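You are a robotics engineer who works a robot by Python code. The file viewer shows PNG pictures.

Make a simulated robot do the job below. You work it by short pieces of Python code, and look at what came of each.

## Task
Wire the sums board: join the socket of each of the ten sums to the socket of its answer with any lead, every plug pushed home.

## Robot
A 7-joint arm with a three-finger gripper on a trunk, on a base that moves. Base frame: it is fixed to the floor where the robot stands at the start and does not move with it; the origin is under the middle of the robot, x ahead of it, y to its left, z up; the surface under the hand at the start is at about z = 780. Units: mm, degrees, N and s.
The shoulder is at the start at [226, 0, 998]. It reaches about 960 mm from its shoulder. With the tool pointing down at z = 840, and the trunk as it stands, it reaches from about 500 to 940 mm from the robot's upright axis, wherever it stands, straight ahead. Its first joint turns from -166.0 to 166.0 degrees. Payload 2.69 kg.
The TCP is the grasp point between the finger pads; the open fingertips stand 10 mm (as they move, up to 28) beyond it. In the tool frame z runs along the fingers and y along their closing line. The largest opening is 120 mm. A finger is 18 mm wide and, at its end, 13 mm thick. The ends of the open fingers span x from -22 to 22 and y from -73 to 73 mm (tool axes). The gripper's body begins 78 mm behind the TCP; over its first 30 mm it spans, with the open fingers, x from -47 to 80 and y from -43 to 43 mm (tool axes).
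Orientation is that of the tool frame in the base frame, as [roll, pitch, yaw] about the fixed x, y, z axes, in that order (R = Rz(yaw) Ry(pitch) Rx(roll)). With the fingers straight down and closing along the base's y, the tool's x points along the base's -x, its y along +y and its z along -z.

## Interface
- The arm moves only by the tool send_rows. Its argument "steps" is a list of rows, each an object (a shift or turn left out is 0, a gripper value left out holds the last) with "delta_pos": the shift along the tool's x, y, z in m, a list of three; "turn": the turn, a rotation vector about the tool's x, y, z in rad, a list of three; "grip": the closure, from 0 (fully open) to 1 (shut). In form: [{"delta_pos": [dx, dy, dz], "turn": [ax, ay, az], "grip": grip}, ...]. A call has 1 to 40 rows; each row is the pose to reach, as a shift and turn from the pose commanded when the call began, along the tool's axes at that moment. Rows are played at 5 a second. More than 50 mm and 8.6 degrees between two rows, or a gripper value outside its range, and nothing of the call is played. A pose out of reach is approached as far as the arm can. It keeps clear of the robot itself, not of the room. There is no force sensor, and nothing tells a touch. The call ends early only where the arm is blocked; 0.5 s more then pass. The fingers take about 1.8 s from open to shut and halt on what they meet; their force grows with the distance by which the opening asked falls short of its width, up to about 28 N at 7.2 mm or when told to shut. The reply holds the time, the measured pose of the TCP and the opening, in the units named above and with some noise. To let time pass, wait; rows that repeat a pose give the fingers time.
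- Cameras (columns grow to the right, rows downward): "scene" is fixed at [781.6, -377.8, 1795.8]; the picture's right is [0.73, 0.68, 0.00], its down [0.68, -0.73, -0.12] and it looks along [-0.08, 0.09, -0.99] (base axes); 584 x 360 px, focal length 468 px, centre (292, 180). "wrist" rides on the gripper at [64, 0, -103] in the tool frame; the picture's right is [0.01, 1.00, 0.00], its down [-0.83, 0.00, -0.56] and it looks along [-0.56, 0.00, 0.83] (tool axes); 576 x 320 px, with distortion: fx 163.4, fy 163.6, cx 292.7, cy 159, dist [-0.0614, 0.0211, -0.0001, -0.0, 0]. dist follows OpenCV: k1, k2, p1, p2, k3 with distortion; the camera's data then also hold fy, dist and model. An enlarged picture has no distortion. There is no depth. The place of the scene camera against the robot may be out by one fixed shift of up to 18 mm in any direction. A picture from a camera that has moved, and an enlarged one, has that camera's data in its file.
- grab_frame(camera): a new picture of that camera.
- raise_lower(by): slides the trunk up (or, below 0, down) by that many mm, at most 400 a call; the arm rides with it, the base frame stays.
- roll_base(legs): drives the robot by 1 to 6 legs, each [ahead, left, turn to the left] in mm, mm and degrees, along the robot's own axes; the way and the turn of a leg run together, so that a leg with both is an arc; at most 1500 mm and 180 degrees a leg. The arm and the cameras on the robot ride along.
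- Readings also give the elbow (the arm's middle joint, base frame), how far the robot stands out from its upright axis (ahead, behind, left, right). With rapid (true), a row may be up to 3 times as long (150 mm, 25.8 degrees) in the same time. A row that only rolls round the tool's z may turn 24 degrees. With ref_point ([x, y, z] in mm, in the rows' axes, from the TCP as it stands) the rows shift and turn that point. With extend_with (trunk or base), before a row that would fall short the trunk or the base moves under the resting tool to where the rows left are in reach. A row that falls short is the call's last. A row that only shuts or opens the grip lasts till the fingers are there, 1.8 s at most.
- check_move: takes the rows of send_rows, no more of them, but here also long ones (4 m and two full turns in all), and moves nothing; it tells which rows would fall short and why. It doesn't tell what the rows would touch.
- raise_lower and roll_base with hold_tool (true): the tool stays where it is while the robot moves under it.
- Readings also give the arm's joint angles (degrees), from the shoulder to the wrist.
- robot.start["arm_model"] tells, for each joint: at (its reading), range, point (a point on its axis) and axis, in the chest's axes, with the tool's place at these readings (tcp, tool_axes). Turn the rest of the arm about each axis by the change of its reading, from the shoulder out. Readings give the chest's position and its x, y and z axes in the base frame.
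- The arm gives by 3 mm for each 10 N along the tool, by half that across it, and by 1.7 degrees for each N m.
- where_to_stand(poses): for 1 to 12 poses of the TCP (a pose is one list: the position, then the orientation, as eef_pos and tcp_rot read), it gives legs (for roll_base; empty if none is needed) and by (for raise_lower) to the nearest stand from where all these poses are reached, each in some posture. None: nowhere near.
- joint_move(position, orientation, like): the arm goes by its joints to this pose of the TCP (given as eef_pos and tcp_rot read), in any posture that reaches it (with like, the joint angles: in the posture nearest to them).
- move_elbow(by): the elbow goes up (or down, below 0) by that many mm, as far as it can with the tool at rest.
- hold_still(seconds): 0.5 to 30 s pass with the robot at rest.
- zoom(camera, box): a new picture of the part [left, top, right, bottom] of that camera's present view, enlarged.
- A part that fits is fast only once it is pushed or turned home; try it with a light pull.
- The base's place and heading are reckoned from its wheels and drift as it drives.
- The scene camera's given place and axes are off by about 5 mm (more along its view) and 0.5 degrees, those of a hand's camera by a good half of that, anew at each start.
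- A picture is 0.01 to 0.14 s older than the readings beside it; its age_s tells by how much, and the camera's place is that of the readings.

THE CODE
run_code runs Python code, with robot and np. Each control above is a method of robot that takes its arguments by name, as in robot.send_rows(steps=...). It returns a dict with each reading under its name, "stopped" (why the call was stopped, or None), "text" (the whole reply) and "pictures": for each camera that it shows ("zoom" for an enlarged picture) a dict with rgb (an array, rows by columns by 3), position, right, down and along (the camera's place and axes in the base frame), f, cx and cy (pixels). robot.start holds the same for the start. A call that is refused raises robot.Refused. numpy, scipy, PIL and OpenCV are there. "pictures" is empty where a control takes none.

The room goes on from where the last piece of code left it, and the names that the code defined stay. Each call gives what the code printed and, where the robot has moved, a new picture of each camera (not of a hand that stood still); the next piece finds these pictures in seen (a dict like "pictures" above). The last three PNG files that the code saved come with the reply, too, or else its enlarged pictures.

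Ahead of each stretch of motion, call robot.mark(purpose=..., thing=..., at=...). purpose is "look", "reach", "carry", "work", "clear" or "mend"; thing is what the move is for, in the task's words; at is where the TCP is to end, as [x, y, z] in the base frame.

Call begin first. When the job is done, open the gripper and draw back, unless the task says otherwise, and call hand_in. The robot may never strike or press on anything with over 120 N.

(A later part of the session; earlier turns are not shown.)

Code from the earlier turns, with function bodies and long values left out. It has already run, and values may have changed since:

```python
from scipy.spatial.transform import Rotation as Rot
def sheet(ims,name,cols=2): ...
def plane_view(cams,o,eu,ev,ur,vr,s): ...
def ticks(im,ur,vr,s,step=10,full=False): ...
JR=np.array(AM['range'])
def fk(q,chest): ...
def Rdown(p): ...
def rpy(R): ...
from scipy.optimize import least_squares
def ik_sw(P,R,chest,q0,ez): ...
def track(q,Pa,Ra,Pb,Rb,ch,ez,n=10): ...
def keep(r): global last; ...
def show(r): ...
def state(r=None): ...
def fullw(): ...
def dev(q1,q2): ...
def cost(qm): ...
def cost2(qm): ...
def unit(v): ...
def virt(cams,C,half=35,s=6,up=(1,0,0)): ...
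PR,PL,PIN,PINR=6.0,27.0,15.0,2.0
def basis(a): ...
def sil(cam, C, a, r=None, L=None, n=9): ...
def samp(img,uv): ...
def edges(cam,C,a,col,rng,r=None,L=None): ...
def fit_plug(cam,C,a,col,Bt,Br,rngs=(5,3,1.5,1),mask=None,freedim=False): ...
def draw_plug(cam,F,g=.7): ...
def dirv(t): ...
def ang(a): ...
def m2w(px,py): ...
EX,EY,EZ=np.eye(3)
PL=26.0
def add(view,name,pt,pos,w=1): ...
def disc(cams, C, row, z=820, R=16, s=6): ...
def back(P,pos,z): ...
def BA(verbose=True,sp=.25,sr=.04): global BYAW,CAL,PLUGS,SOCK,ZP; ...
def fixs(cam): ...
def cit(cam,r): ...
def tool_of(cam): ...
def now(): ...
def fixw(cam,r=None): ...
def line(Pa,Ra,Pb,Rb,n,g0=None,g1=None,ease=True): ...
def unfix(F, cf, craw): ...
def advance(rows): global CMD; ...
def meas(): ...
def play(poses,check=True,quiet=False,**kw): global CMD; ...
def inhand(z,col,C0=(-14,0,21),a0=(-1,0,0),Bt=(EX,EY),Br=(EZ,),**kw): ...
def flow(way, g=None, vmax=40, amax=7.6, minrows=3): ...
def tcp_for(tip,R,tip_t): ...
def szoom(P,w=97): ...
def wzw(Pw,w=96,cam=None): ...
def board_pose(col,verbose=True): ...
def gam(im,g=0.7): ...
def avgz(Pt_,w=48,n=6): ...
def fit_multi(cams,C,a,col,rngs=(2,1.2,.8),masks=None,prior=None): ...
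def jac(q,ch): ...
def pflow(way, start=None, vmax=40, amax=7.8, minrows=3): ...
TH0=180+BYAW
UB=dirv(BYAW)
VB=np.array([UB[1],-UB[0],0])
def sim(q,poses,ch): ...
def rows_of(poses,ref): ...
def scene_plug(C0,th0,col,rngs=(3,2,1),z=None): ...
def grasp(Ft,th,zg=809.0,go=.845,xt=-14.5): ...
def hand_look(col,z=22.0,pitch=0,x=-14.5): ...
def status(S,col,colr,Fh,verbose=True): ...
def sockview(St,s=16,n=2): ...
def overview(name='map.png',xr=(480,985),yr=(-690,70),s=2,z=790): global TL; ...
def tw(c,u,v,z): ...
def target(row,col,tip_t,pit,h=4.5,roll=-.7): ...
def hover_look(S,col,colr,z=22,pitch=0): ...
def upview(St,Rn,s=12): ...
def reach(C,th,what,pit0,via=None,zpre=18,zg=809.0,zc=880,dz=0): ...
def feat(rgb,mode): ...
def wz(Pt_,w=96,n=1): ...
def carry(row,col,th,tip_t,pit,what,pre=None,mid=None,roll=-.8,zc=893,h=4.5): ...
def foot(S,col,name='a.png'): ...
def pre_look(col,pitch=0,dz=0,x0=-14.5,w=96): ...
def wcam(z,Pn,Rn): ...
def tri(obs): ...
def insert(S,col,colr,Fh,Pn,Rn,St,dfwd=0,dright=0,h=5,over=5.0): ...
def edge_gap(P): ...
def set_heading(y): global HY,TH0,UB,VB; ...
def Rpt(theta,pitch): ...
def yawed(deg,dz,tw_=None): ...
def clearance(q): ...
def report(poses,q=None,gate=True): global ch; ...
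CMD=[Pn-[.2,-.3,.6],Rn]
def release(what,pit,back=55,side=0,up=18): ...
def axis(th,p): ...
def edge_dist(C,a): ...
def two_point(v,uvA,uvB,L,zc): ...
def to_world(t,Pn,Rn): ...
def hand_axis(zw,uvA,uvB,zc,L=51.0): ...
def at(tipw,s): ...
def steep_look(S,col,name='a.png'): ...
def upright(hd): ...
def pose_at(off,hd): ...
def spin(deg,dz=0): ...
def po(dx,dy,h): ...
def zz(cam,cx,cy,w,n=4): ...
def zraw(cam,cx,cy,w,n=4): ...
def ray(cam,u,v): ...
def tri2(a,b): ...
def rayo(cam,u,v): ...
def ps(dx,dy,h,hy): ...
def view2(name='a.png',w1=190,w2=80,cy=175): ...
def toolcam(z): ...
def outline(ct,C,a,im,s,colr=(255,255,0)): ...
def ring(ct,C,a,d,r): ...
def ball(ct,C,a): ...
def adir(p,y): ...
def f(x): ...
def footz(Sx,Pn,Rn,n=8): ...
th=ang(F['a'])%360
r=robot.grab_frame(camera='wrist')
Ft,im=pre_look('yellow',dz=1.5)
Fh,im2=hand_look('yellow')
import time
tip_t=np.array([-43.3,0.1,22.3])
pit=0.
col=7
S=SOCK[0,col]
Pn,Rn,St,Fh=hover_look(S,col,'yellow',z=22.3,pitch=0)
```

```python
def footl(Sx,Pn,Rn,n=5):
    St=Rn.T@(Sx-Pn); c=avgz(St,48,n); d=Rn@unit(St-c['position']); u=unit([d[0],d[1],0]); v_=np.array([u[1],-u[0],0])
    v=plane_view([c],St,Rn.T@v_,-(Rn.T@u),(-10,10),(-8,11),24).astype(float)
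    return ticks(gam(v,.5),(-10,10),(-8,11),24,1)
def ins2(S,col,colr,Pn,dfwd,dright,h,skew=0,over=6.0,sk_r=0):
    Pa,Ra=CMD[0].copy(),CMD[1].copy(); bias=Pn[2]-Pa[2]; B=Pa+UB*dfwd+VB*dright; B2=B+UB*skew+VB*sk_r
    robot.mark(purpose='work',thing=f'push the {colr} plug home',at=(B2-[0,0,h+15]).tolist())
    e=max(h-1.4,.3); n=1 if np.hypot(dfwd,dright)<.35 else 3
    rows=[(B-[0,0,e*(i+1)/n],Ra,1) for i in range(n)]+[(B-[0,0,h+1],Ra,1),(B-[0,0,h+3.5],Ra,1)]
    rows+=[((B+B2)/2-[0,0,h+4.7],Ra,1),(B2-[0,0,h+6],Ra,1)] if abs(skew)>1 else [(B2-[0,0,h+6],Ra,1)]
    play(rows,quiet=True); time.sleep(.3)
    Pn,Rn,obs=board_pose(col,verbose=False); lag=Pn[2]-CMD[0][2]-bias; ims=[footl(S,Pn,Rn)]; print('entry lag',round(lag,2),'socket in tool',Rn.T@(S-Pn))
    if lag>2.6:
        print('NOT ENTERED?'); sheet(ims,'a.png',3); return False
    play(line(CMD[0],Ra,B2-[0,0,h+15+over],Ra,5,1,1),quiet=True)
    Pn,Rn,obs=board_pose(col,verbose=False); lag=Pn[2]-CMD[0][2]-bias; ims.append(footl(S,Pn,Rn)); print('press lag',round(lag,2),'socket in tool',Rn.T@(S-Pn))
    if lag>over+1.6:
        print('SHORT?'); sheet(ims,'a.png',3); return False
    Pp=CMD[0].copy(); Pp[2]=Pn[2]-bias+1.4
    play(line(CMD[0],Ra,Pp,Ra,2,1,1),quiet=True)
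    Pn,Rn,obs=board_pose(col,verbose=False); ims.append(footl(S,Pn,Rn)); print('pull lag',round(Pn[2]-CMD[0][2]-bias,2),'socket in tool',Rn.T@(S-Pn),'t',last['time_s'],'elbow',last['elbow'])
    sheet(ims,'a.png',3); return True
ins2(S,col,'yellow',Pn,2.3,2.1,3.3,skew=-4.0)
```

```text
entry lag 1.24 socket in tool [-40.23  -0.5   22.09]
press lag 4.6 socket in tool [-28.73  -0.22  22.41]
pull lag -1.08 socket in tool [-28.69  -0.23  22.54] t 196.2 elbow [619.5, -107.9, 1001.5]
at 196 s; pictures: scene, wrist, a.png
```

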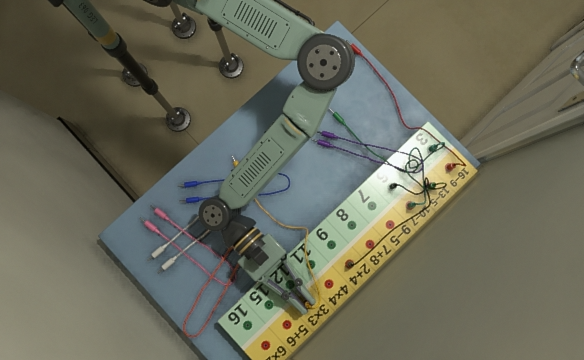

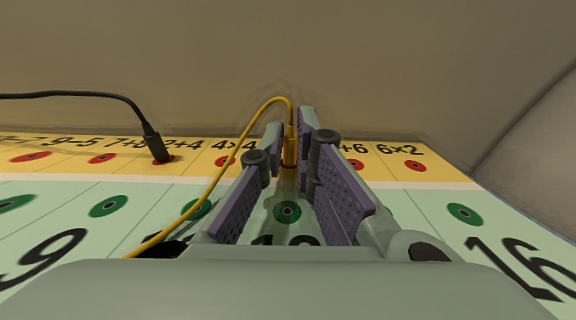

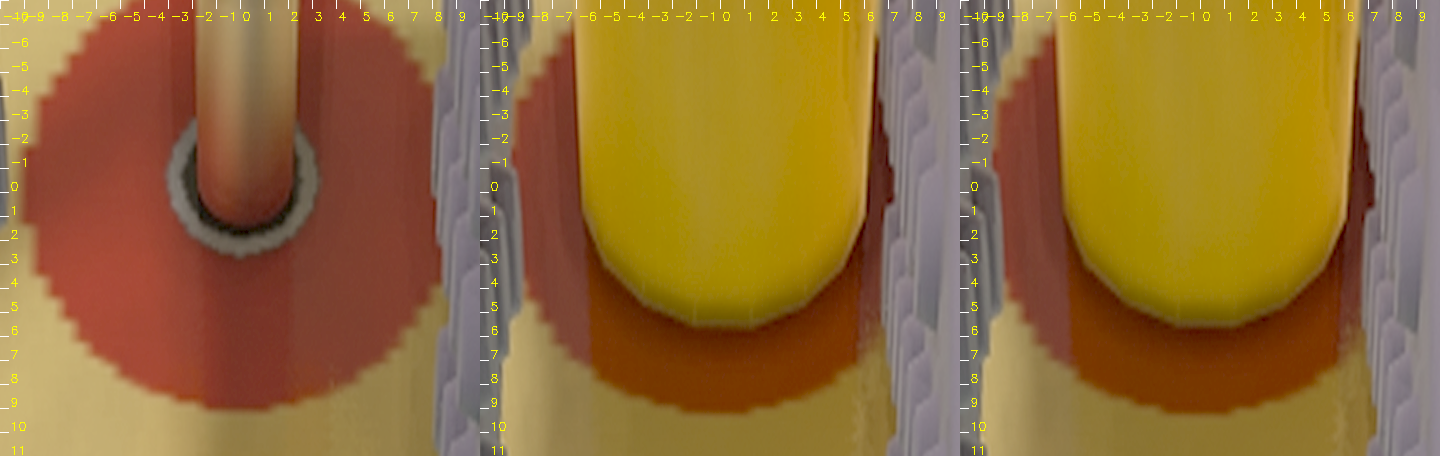

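```python
print(JR)
F1,im1=scene_plug((734,-459),102,'orange'); 
try: F2,im2=scene_plug((702,-465),102,'orange')
except Exception as e: print(e)
sheet([im1,im2],'a.png')
def reach_rows(C,th,start,pit0,via=None,zpre=18,zg=809.0,zc=880,g=.82):
    Pa,Ra=start; Pg=np.r_[C[:2],zg+zpre]+Rdown(th)[:,0]*14.5; d=th-TH0
    mid=(Pa+Pg)/2; mid[2]=zc+8
    p1=Pa+(Pg-Pa)*.15-UB*12; p1[2]=max(Pa[2]+14,zc)
    way=[(p1,TH0+d*.1,pit0+20,g),(mid if via is None else np.array(via,float),TH0+d*.5,68 if abs(d)<130 else 85,g),(Pg+[0,0,24],TH0+d*.92,88,g),(Pg,th,90,g)]
    return pflow(way,(Pa,Ra,TH0,pit0,g),amax=8.2)
st=(CMD[0]-UB*55+[0,0,18],Rpt(TH0,6))
for t in (102,115,125,445,462):
    print(t); 
    try: report([(st[0],st[1],.82)]+reach_rows((734,-459),t,st,6),gate=False)
    except Exception as e: print(e)
```

```text
[[-164.  164.]
 [ -66.  124.]
 [-147.  147.]
 [   2.  147.]
 [-164.  164.]
 [-115.  115.]
 [-172.  172.]]
scene fit [ 730.93 -460.03  787.71] 88.3 rms 0.22
scene fit [ 700.63 -464.91  787.71] 101.5 rms 0.46
102
rows 17 end q [ 126.  142. -104.  126.  158.  -40.  272.] elbow [ 158. -395. 1280.] elbow z 753.0 1280.0 margins [  -4.  -18.   29.   21.    6.  -61. -100.] min|q6| 40.0 clear 111
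115
rows 16 end q [-15.  95.  86.  91. -95. -94. 169.] elbow [ 622. -132. 1033.] elbow z 1020.0 1080.0 margins [140.  22.  36.  24.  69.  20.   3.] min|q6| 86.0 clear 111
125
rows 16 end q [-15.  94.  85.  91. -94. -95. 159.] elbow [ 622. -131. 1029.] elbow z 1020.0 1074.0 margins [140.  23.  36.  24.  70.  20.  13.] min|q6| 87.0 clear 111
445
rows 39 end q [ -10.   74.   65.   92.  -74. -115. -160.] elbow [ 617. -162.  919.] elbow z 919.0 1020.0 margins [140.  29.  36.  23.  88.   0.  12.] min|q6| 94.0 clear 111
462
rows 41 end q [  -9.   73.   62.   92.  -71. -117. -176.] elbow [ 615. -168.  911.] elbow z 911.0 1020.0 margins [140.  29.  36.  23.  88.  -2.  -4.] min|q6| 94.0 clear 111
at 196 s; pictures: a.png
```

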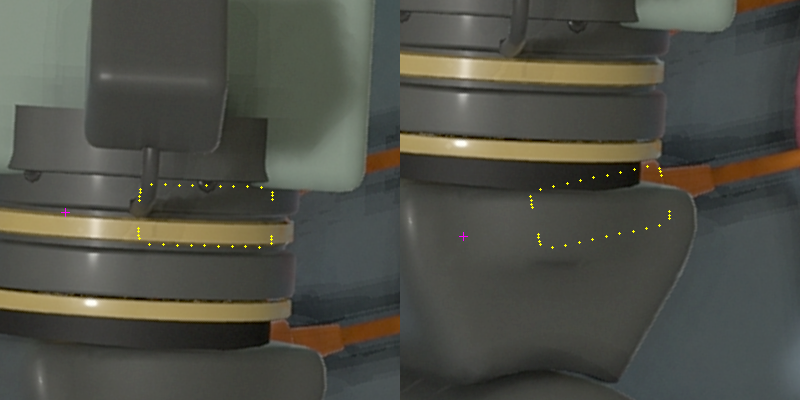

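```python
ch=np.array(last['chest position'])
o=report([(st[0],st[1],.82)]+reach_rows((734,-459),115,st,6),gate=False); q0=o[-1,:7]
Pg=np.r_[734,-459,809]+Rdown(102)[:,0]*14.5
for ez in (980,1030,1080,1130,1180):
    def f(q):
        p,R,J,pts=jac(q,ch); return np.r_[(p-Pg),Rot.from_matrix(R@Rdown(102).T).as_rotvec()*500,(fk(q,ch)[2][3][2]-ez)*.3]
    s=least_squares(f,q0); print(ez,s.x.round(),round(s.cost,2),fk(s.x,ch)[2][3].round())
for t in (102,106,110):
    rows=[(st[0],st[1],.82)]+reach_rows((734,-459),t,st,6)
    print(t,robot.check_move(steps=rows_of(rows,CMD))['text'][:400])
```

```text
rows 16 end q [-15.  95.  86.  91. -95. -94. 169.] elbow [ 622. -132. 1033.] elbow z 1020.0 1080.0 margins [140.  22.  36.  24.  69.  20.   3.] min|q6| 86.0 clear 111
980 [ -14.   85.   79.   92.  -86. -101.  181.] 0.0 [ 623. -136.  980.]
1030 [-15.  94.  88.  92. -94. -92. 181.] 0.0 [ 622. -131. 1030.]
1080 [ -15.  103.   97.   92. -103.  -83.  182.] 0.0 [ 615. -135. 1080.]
1130 [ -13.  112.  106.   92. -113.  -74.  185.] 0.0 [ 602. -149. 1130.]
1180 [  -8.  122.  119.   92. -125.  -65.  191.] 0.0 [ 581. -176. 1180.]
102 would fall short: row 16, 17 (row 16: joint 7 at its end (1 is at the shoulder); short by 14.0 mm and 5.0 degrees; another posture of the arm reaches the last pose; with extend_with the robot looks for a place from which the rows are in reach)
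106 would fall short: row 16, 17 (row 16: joint 7 at its end (1 is at the shoulder); short by 5.0 mm and 2.0 degrees; another posture of the arm reaches the last pose; with extend_with the robot looks for a place from which the rows are in reach)
110 every row is in reach
at 196 s; pictures: scene, wrist
```

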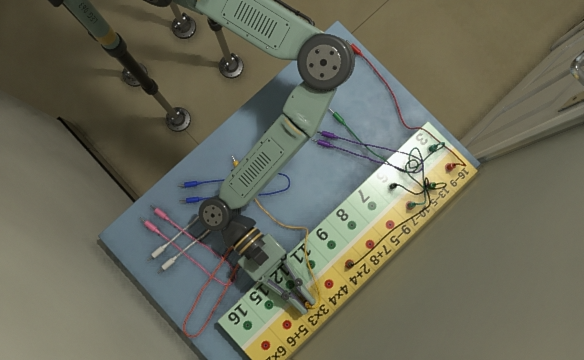

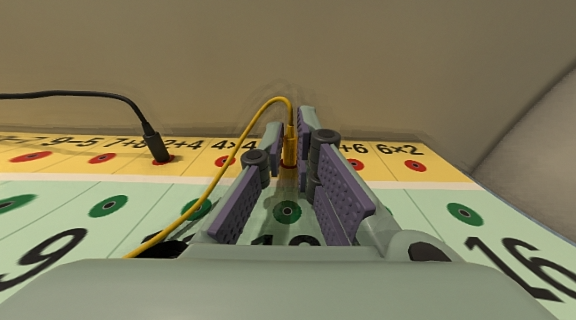

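```python
release('yellow plug in 3x3',0)
def reach2(C,th,what,pit0,via=None,zpre=18,zg=809.0,zc=880,g=.82):
    out=reach_rows(C,th,(CMD[0].copy(),CMD[1].copy()),pit0,via,zpre,zg,zc,g)
    robot.mark(purpose='reach',thing=what,at=(out[-1][0]-[0,0,zpre]).tolist()); report(out); play(out); time.sleep(.6)
th=111.; reach2((734,-459),th,'far orange plug',6)
def zerr(n=4):
    return np.mean([tool_of(robot.grab_frame(camera='wrist')['pictures']['wrist'])[0]-CMD[0] for i in range(n)],0)
def pre2(col,yaw=0,pitch=0,x0=-14.5,y0=.4,w=96,dz=None):
    e=zerr(); z0=CMD[0][2]+e[2]-ZP+.5 if dz is None else CMD[0][2]-ZP-dz; ct=wz([x0,0,z0],w); a0=[-np.cos(np.radians(yaw)),-np.sin(np.radians(yaw)),-np.sin(np.radians(pitch))]
    F=fit_plug(ct,[x0,y0,z0],a0,col,[EX,EY],[EZ],rngs=(3,2,1)); G=fit_plug(ct,F['C'],F['a'],col,[EX,EY],[EZ],rngs=(1.5,1),freedim=True)
    print('err',e,'in tool',F['C'],'yaw',round(np.degrees(np.arctan2(-F['a'][1],-F['a'][0])),1),'rms',round(F['rms'],2),'r,L',round(G['r'],2),round(G['L'],2))
    return F,draw_plug(ct,F,.6)
Ft,im=pre2('orange',yaw=9); sheet([im,gam(wz([-14,0,39],190)['rgb'],.6)],'a.png')
```

```text
rows 5 end q [-21.  95. 110. 121.  -2. -94.  69.] elbow [ 615.  -95. 1019.] elbow z 1001.0 1019.0 margins [143.  29.  32.  26. 157.  21. 103.] min|q6| 89.0 clear 68
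t 198.8 cmd [ 822.26 -446.62  868.07] err [ 2.37 -0.21 -0.91] rot err [ 0.06 -0.27 -0.09] w 21.6 q [-20.4, 94.5, 111.0, 120.1, -0.9, -94.1, 69.0] elbow [615.7, -96.2, 1019.1]
rows 16 end q [-16.  96.  87.  91. -96. -93. 172.] elbow [ 620. -127. 1042.] elbow z 1028.0 1082.0 margins [141.  22.  39.  24.  68.  21.   0.] min|q6| 85.0 clear 131
t 202.4 cmd [ 739.2  -472.54  827.  ] err [ 1.26 -0.92 -1.13] rot err [ 0.13 -0.24  0.15] w 21.6 q [-14.5, 93.2, 84.6, 90.8, -93.0, -95.5, 172.4] elbow [621.3, -131.9, 1025.7]
err [ 1.83 -1.37 -0.86] in tool [-15.77   2.17  38.93] yaw 8.6 rms 0.24 r,L 5.81 25.51
at 202 s; pictures: scene, wrist, a.png
```

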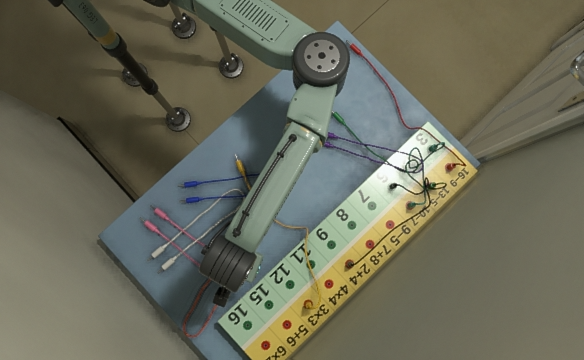

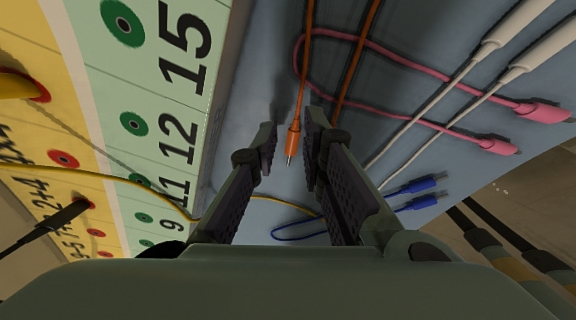

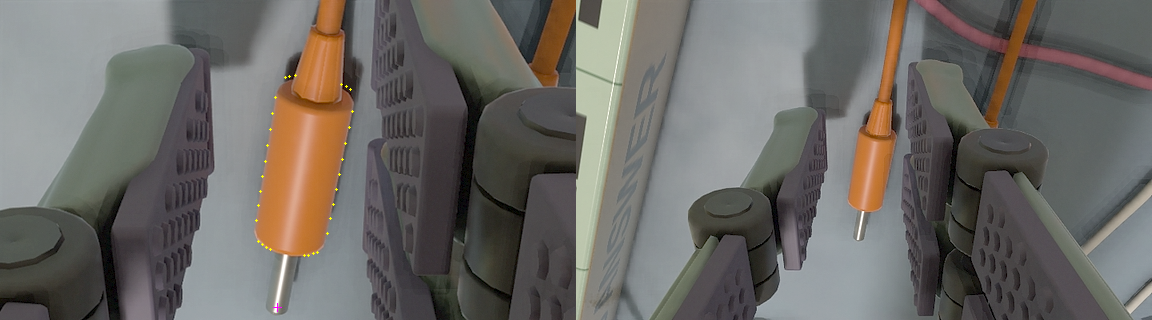

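```python
def grasp2(Ft,zg=809.0,go=.845,xt=-14.5,yt=.4,dyaw=0):
    Pa,Ra=CMD[0].copy(),CMD[1].copy(); Rn_=Ra@Rot.from_rotvec([0,0,np.radians(dyaw)]).as_matrix()
    Cw=Pa+Ra@Ft['C']; Pd=Cw-Rn_@np.array([xt,yt,0]); Pd[2]=zg
    Pm=Pd.copy(); Pm[2]=Pa[2]-(Pa[2]-zg)*.25
    play([(Pm,Rn_,go),(Pd+[0,0,(Pa[2]-zg)*.3],Rn_,go),(Pd+[0,0,1],Rn_,go),(Pd,Rn_,go),(Pd,Rn_,1.0)])
grasp2(Ft,809.0,yt=-.5,xt=-14.0)
Fh,im2=hand_look('orange'); sheet([im2],'a.png')
```

```text
t 204.0 cmd [ 736.07 -471.84  809.  ] err [ 1.38 -1.3  -0.67] rot err [ 0.16 -0.28  0.22] w 12.1 q [-15.0, 91.7, 85.7, 92.0, -91.6, -94.4, 171.8] elbow [621.0, -130.3, 1012.5]
in hand [-14.37   0.32  22.  ] [-1.   -0.03  0.  ] rms 0.26 r,L 5.76 25.8
at 204 s; pictures: scene, wrist, a.png
```

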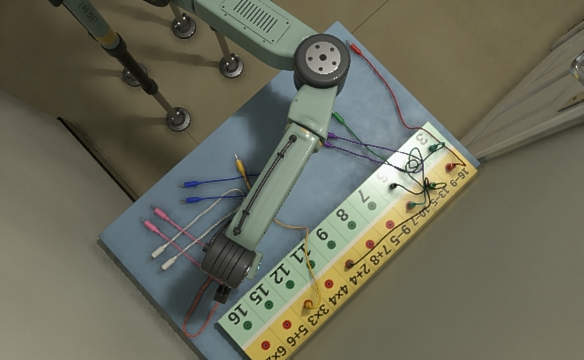

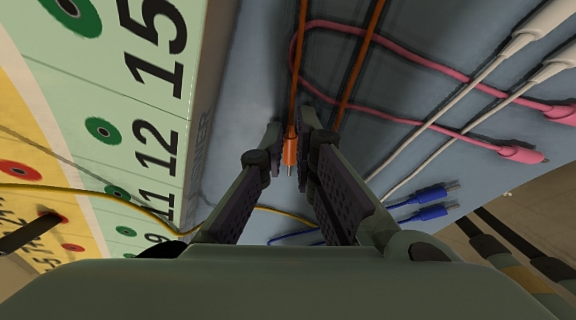

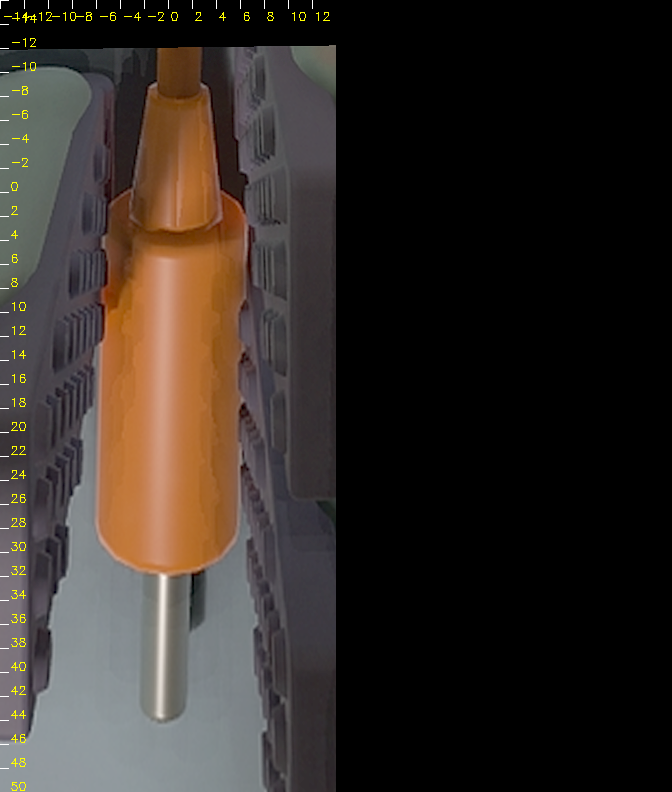

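```python
tip_t=np.array([-42.4,-0.5,21.8]); pit=0.; col=9; S=SOCK[0,col]
carry(0,col,th,tip_t,pit,'orange plug to the socket of 6x2',roll=-1.5)
time.sleep(.7)
Pn,Rn,St,Fh=hover_look(S,col,'orange',z=22,pitch=0)
```

```text
rows 17 end q [ -1.  92. 112.  95.   0. -91.  67.] elbow [ 626. -215. 1001.] elbow z 1001.0 1073.0 margins [149.  23.  35.  45.  71.  19.   1.] min|q6| 85.0 clear 86
t 207.9 cmd [ 872.51 -565.3   867.47] err [ 1.26 -1.41  0.33] rot err [ 0.05 -0.38  0.24] w 12.1 q [-0.8, 91.7, 112.0, 95.0, 0.2, -90.8, 66.5] elbow [625.9, -217.5, 1005.1]
discs [(0, 6), (0, 9), (1, 7), (1, 9)] res [0.05 0.06 0.01 0.09] tcp-cmd [1.64 1.03 1.18] sd [0.14 0.14 0.15] rot-cmd [ 0.04 -0.38  0.29]
socket in tool [-48.24   0.64  19.9 ]
in hand [-14.29   0.27  22.  ] [-1.   -0.03  0.  ] rms 0.26 r,L 5.84 25.45
at 208 s; pictures: scene, wrist, a.png
```

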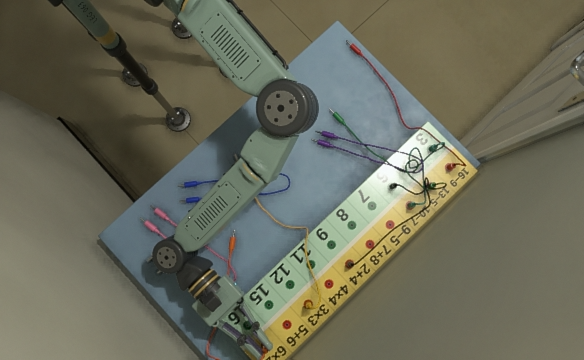

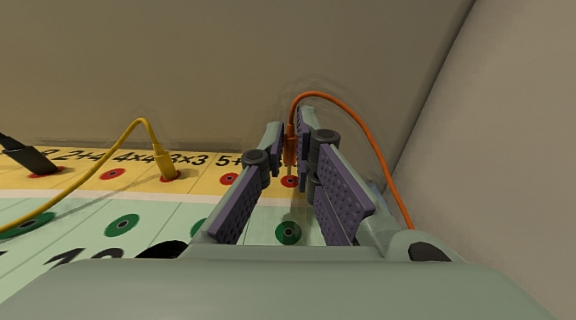

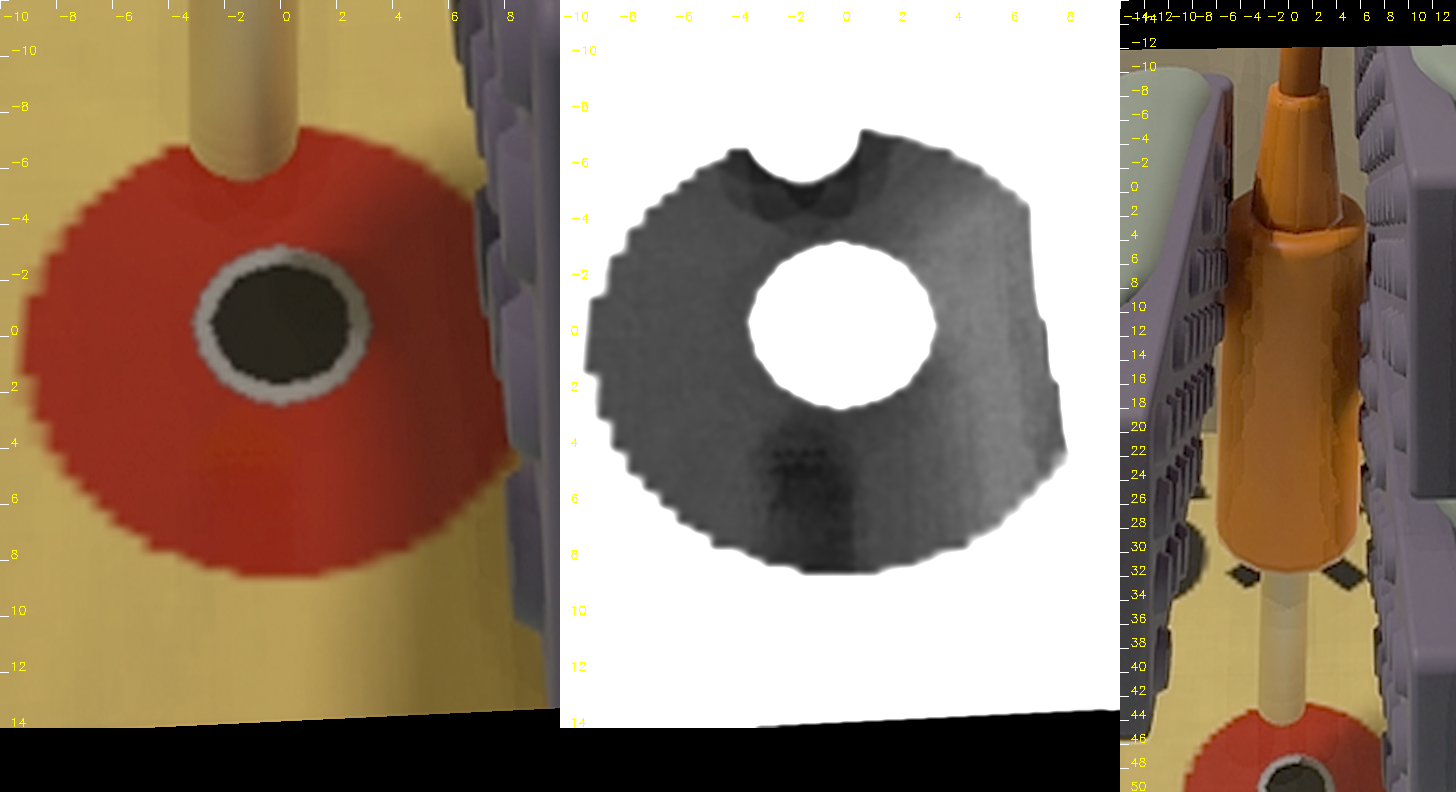

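```python
print(ins2(S,col,'orange',Pn,-1.05,1.4,5.2,skew=-.3))
```

```text
entry lag 0.53 socket in tool [-37.58  -0.44  21.04]
press lag 4.66 socket in tool [-26.87  -0.08  21.02]
pull lag -1.11 socket in tool [-26.9   -0.1   20.94] t 211.4 elbow [623.1, -220.5, 987.8]
True
at 211 s; pictures: scene, wrist, a.png
```

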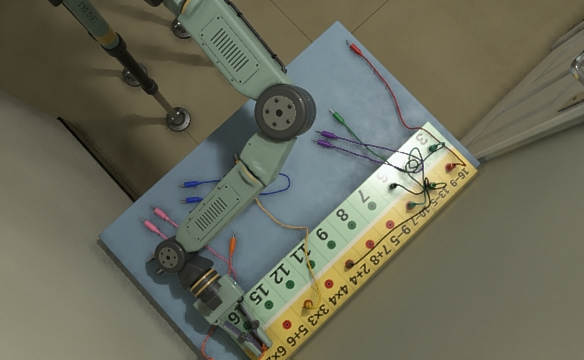

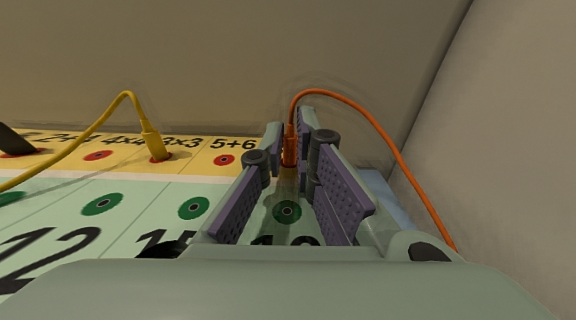

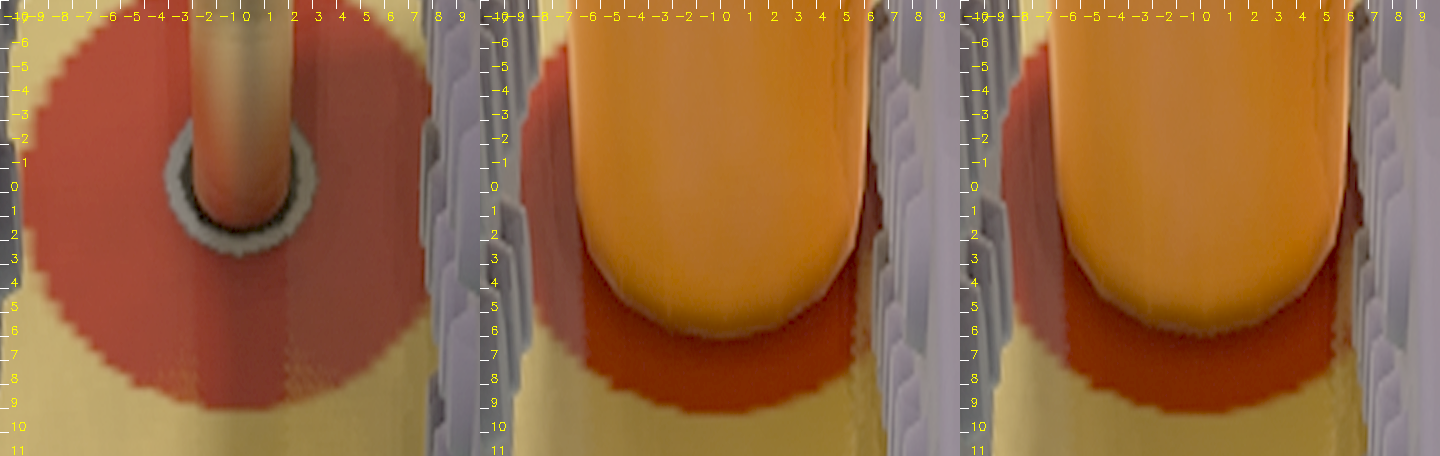

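```python
F,im0=scene_plug((702,-465),102,'orange'); C=F['C']; thp=ang(F['a'])%360
st=(CMD[0]-UB*55+[0,0,18],Rpt(TH0,6))
o=report([(st[0],st[1],.82)]+reach_rows(C,120,st,6),gate=False)
th=max(thp,120-(171-o[-1,6])); print('theta',th,thp)
assert F['rms']<.5 and th-thp<14
release('orange plug in 6x2',0)
reach2(C,th,'second orange plug',6)
Ft,im=pre2('orange',yaw=th-thp); sheet([im0,im,gam(wz([-14,0,39],190)['rgb'],.6)],'a.png',3)
```

```text
scene fit [ 697.32 -464.68  787.71] 126.1 rms 0.27
rows 16 end q [ -15.   89.   80.   98.  -90. -100.  158.] elbow [ 622. -130. 1002.] elbow z 1002.0 1050.0 margins [149.  27.  38.  36.  74.  14.  14.] min|q6| 93.0 clear 108
theta 126.07949900170422 126.07949900170422
rows 5 end q [ -2.  92. 109. 106.  -6. -97.  70.] elbow [ 627. -210. 1006.] elbow z 989.0 1006.0 margins [162.  32.  34.  41. 158.  18. 102.] min|q6| 91.0 clear 65
t 213.1 cmd [ 816.18 -563.35  865.33] err [ 0.63 -0.67 -0.48] rot err [0.07 0.17 0.32] w 21.3 q [-1.9, 93.0, 108.8, 105.3, -7.1, -97.4, 70.1] elbow [626.7, -213.4, 1005.8]
rows 14 end q [ -15.   89.   80.   97.  -90. -100.  152.] elbow [ 622. -130. 1000.] elbow z 1000.0 1048.0 margins [149.  27.  41.  36.  73.  14.  20.] min|q6| 93.0 clear 130
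t 216.4 cmd [ 705.86 -476.4   827.  ] err [ 0.8  -1.34 -0.96] rot err [-0.07 -0.09  0.19] w 21.7 q [-14.9, 88.2, 79.8, 97.2, -89.4, -100.3, 151.7] elbow [622.3, -131.9, 997.2]
err [ 0.96 -1.58 -0.72] in tool [-21.7    0.7   39.07] yaw -0.5 rms 0.2 r,L 5.79 30.1
at 216 s; pictures: scene, wrist, a.png
```

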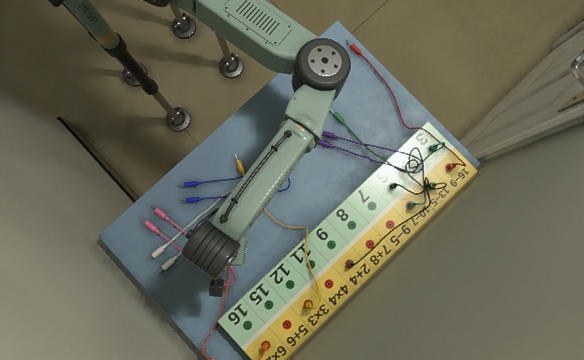

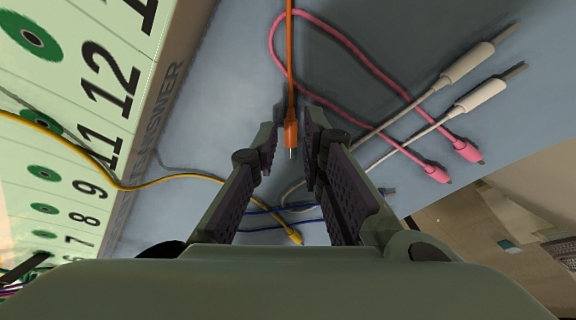

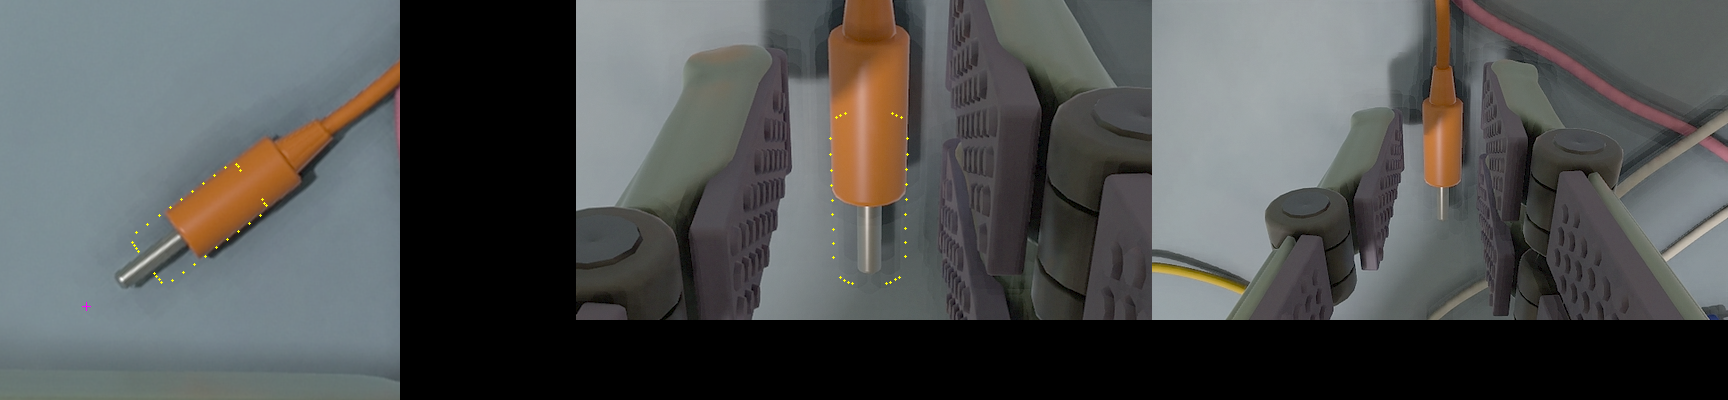

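```python
Ft,im=pre2('orange',x0=-6.5)
def topview(z,xr=(-50,50),yr=(-45,45),s=8,w=190):
    c=wz([-5,0,z],w); return ticks(gam(plane_view([c],[0,0,z],EY,-EX,yr,(-xr[1],-xr[0]),s),.6),yr,(-xr[1],-xr[0]),s,10)
sheet([im,topview(Ft['C'][2]+4)],'a.png',2)
```

```text
err [ 0.96 -1.58 -0.72] in tool [-6.7   0.59 39.07] yaw -0.5 rms 0.23 r,L 5.81 25.73
at 216 s; pictures: a.png
```

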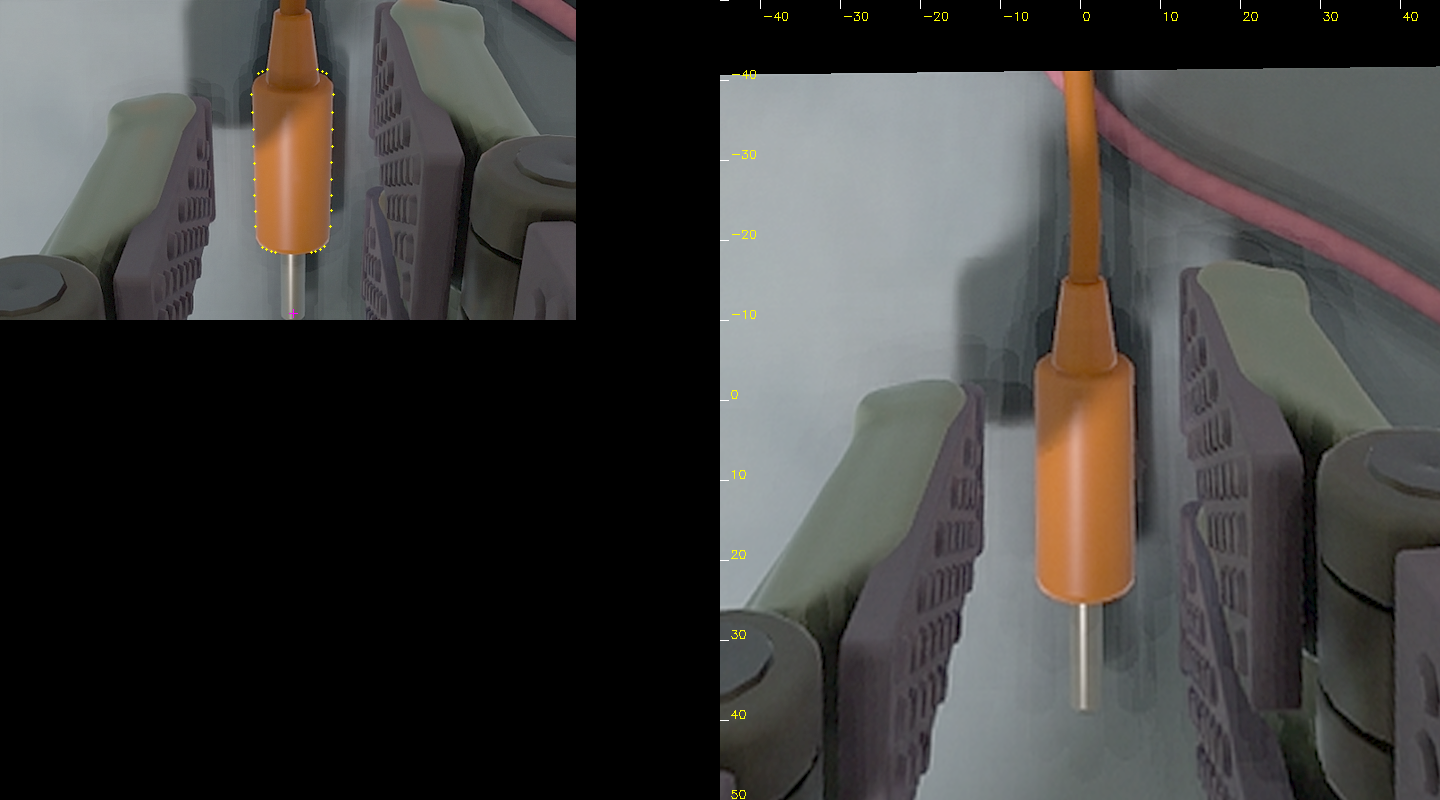

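```python
def grasp3(Ft,zg=809.3,go=.845,xt=-14.5,yt=.4,dyaw=0,sl=(-8,0)):
    Pa,Ra=CMD[0].copy(),CMD[1].copy(); Rn_=Ra@Rot.from_rotvec([0,0,np.radians(dyaw)]).as_matrix()
    Cw=Pa+Ra@Ft['C']; Pd=Cw-Rn_@np.array([xt,yt,0]); Pd[2]=zg; o=Rn_@np.array([sl[0],sl[1],0]); H=Pa[2]-zg
    play([(Pd+o+[0,0,H*.7],Rn_,go),(Pd+o+[0,0,H*.25],Rn_,go),(Pd+o*.95+[0,0,.4],Rn_,go),(Pd+o*.6,Rn_,go),(Pd+o*.15,Rn_,go),(Pd,Rn_,go),(Pd,Rn_,1.0)])
grasp3(Ft,809.6,xt=-14.2)
Fh,im2=hand_look('orange'); sheet([im2],'a.png')
```

```text
t 218.5 cmd [ 710.13 -482.57  809.6 ] err [ 1.69 -1.05  0.62] rot err [-0.01 -0.09  0.17] w 12.1 q [-14.1, 88.8, 81.8, 95.6, -89.5, -98.2, 152.4] elbow [623.0, -136.4, 994.3]
in hand [-9.62  0.36 22.  ] [-1.   -0.01  0.  ] rms 0.32 r,L 5.74 25.51
at 219 s; pictures: scene, wrist, a.png
```

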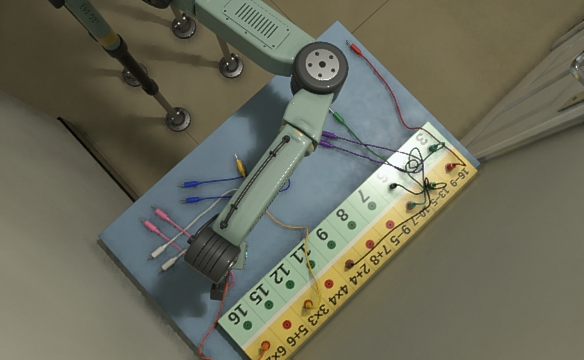

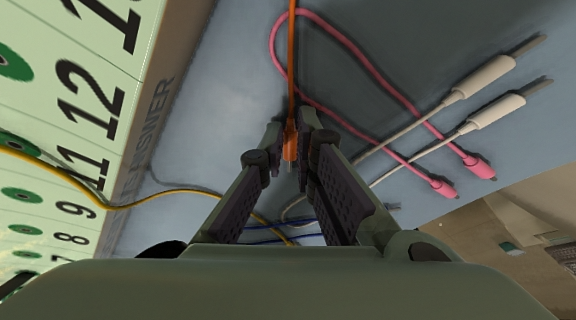

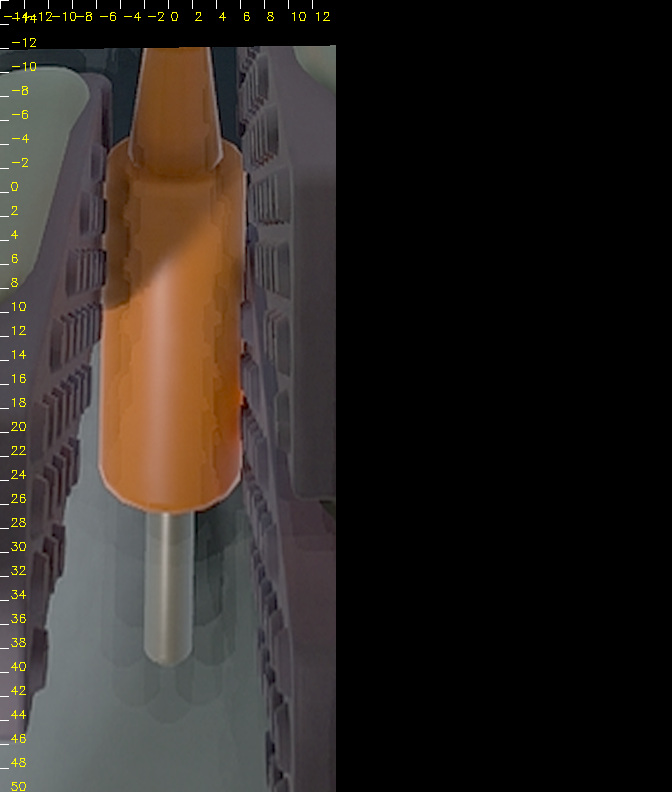

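```python
Pa,Ra=CMD[0].copy(),CMD[1].copy(); Pd=Pa+Ra[:,0]*4.8; Pd[2]=811.0
robot.mark(purpose='mend',thing='second orange plug: grip it nearer its lead end',at=Pd.tolist())
play([(Pa+[0,0,1],Ra,.845),(Pa+[0,0,5],Ra,.845),(Pd+[0,0,4],Ra,.845),(Pd+[0,0,1.5],Ra,.845),(Pd,Ra,.845),(Pd,Ra,1)])
Fh,im2=hand_look('orange',z=23); sheet([im2],'a.png')
```

```text
t 220.6 cmd [ 712.96 -486.45  811.  ] err [ 1.35 -1.15  0.33] rot err [-0.05  0.01  0.11] w 12.1 q [-13.4, 88.8, 81.6, 94.6, -89.4, -98.4, 152.9] elbow [624.0, -143.2, 994.3]
in hand [-13.54   0.37  23.  ] [-1.   -0.01  0.  ] rms 0.34 r,L 5.77 25.27
at 221 s; pictures: scene, wrist, a.png
```

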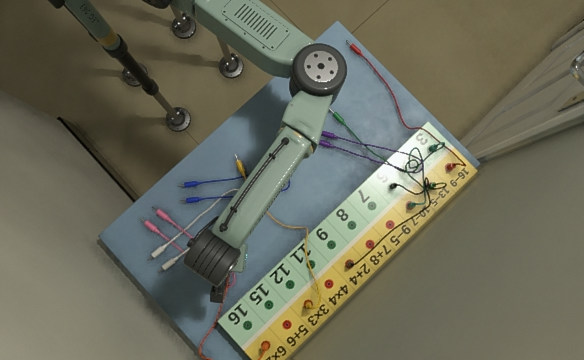

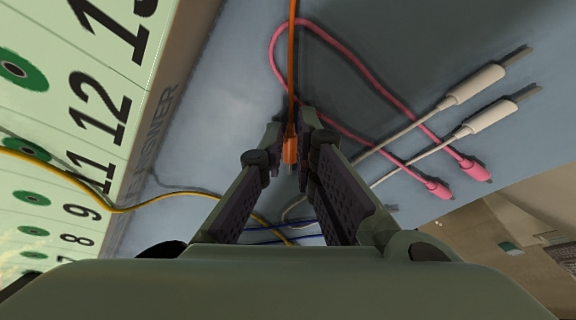

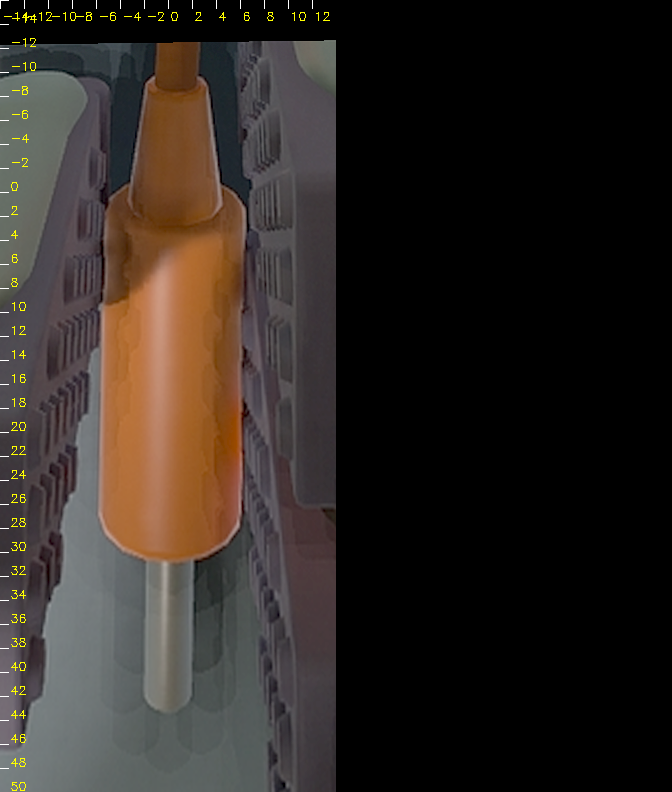

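```python
tip_t=np.array([-41.6,0.0,22.6]); pit=0.; col=7; S=SOCK[1,col]
carry(1,col,th,tip_t,pit,'orange plug to the socket of 12',zc=880)
time.sleep(.7)
Pn,Rn,St,Fh=hover_look(S,col,'orange',z=23,pitch=0)
```

```text
rows 15 end q [-22.  90. 111. 120.   8. -96.  71.] elbow [612. -90. 985.] elbow z 985.0 1040.0 margins [139.  28.  36.  22.  73.  15.  20.] min|q6| 92.0 clear 85
t 224.0 cmd [ 825.1  -444.81  866.67] err [ 1.43 -1.84 -0.54] rot err [-0.1  -0.25  0.17] w 12.1 q [-21.1, 89.6, 110.9, 118.8, 9.0, -96.0, 71.0] elbow [610.6, -88.1, 980.1]
discs [(0, 3), (0, 4), (0, 9), (1, 3), (1, 4), (1, 5), (1, 7), (1, 9)] res [0.03 0.06 0.04 0.05 0.01 0.06 0.07 0.02] tcp-cmd [1.51 0.16 0.01] sd [0.1  0.12 0.13] rot-cmd [-0.08 -0.21  0.22]
socket in tool [-46.2    0.22  20.93]
in hand [-13.06   0.29  23.  ] [-1.   -0.02  0.  ] rms 0.31 r,L 5.8 26.12
at 224 s; pictures: scene, wrist, a.png
```

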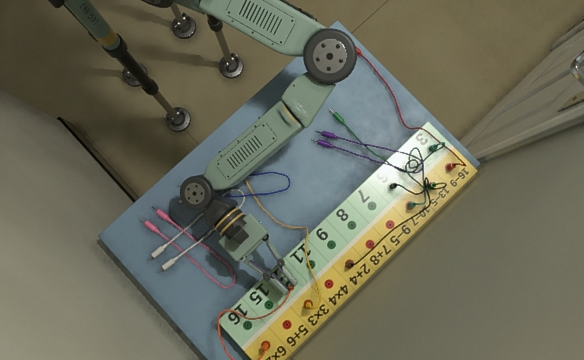

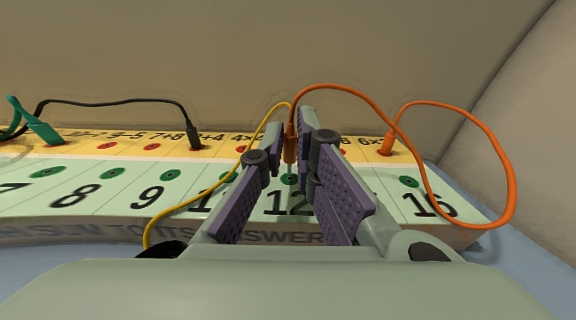

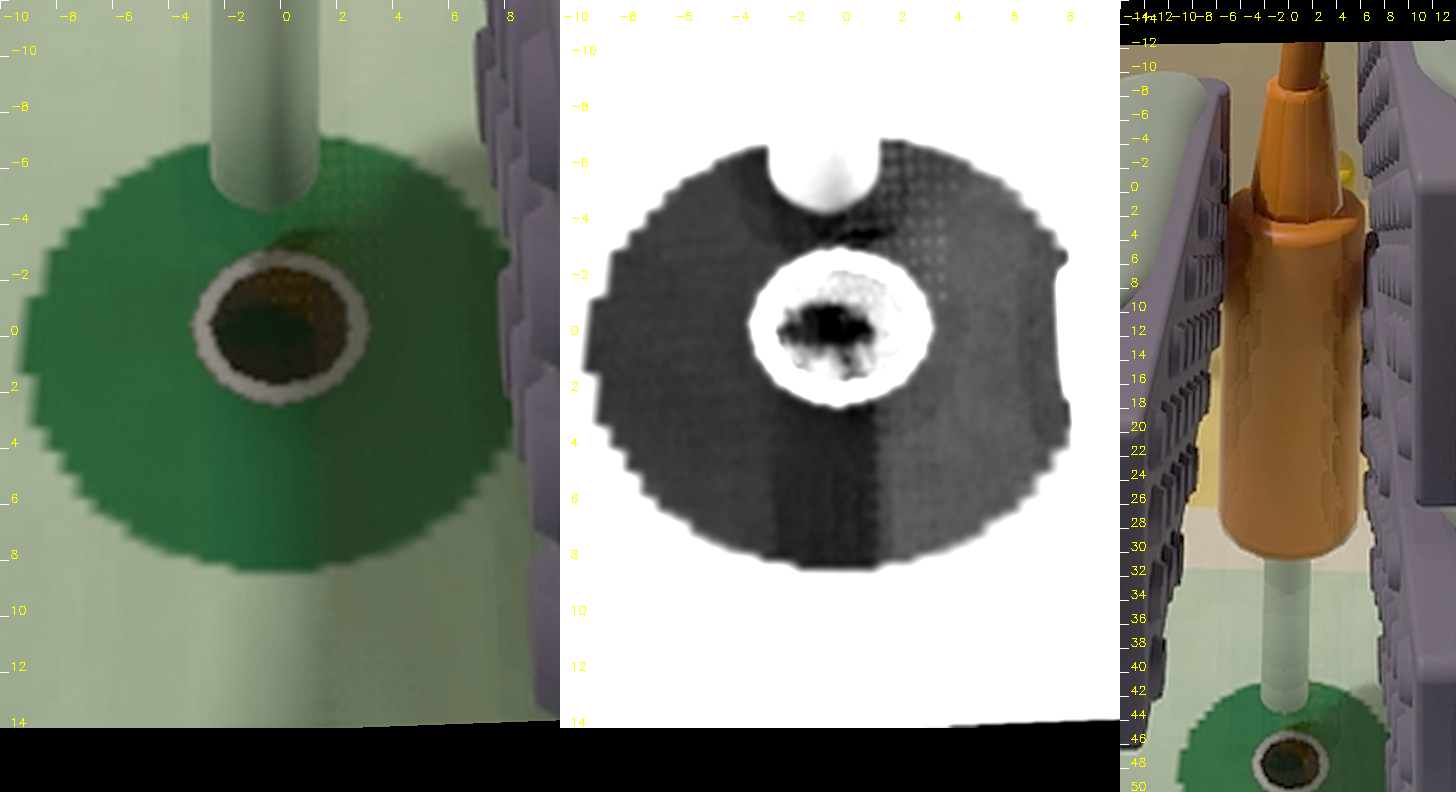

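```python
print(ins2(S,col,'orange',Pn,-2.8,.6,2.7,skew=0))
```

```text
entry lag 1.86 socket in tool [-39.33  -0.33  23.75]
press lag 4.47 socket in tool [-27.18   0.02  23.72]
pull lag -1.11 socket in tool [-27.2    0.11  23.76] t 227.2 elbow [613.1, -96.0, 975.2]
True
at 227 s; pictures: scene, wrist, a.png
```

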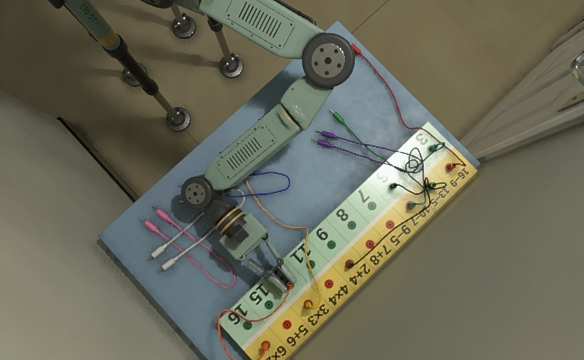

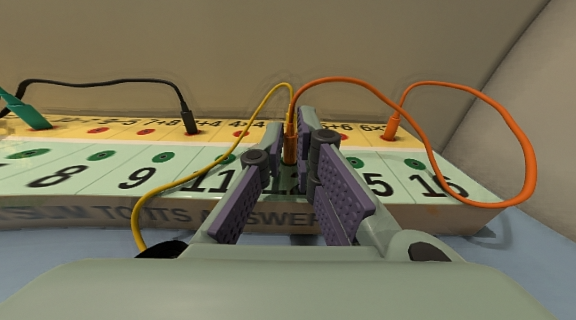

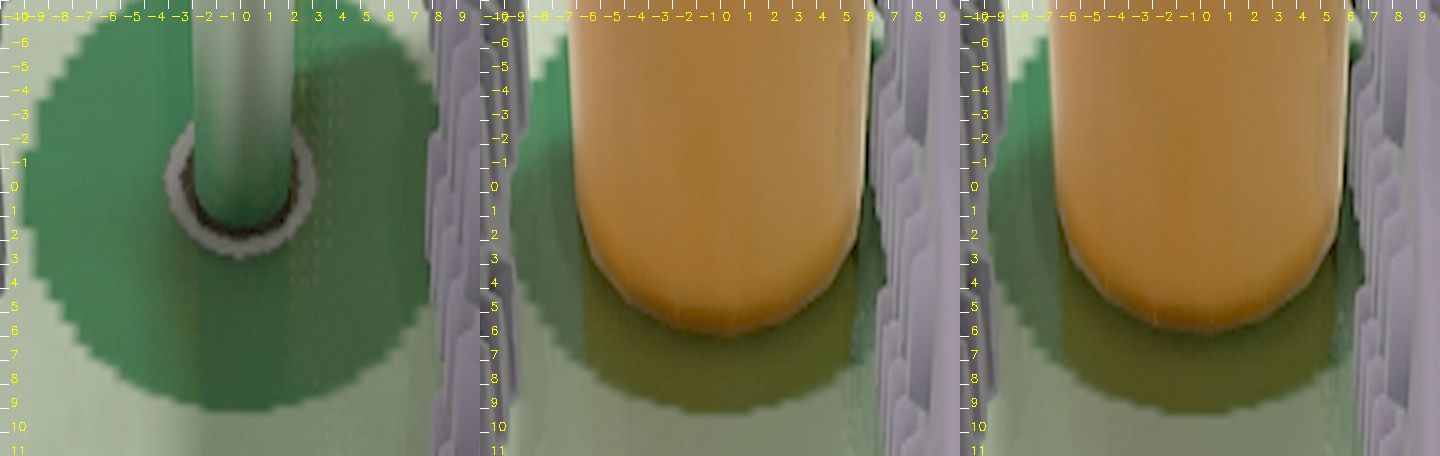

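```python
release('orange plug in 12',0,back=45,up=24)
th=231.; reach2((574,-463),th,'far blue plug',6)
Ft,im=pre2('blue'); sheet([im,topview(Ft['C'][2]+4)],'a.png',2)
```

```text
rows 5 end q [ -22.   91.  107.  128.    1. -102.   74.] elbow [612. -86. 990.] elbow z 976.0 990.0 margins [142.  33.  34.  19. 154.  13.  98.] min|q6| 97.0 clear 67
t 228.7 cmd [ 777.35 -442.57  872.84] err [ 1.05 -0.5  -0.17] rot err [ 0.06 -0.28  0.14] w 21.8 q [-22.1, 90.3, 107.2, 127.6, 1.4, -101.5, 74.8] elbow [611.7, -85.2, 988.1]
rows 15 end q [ -17.   76.   71.  121.  -87. -113.   28.] elbow [ 613. -120.  921.] elbow z 921.0 988.0 margins [140.  34.  43.  14.  75.   0.  92.] min|q6| 102.0 clear 136
t 232.1 cmd [ 583.13 -451.73  827.  ] err [ 0.28 -1.64 -0.4 ] rot err [ 0.23 -0.14  0.16] w 21.8 q [-20.7, 92.8, 81.5, 120.6, -96.8, -96.1, 28.5] elbow [615.4, -93.5, 1023.9]
err [ 0.48 -2.01  0.6 ] in tool [-15.36  -0.77  40.39] yaw 1.1 rms 0.27 r,L 5.75 25.72
at 232 s; pictures: scene, wrist, a.png
```

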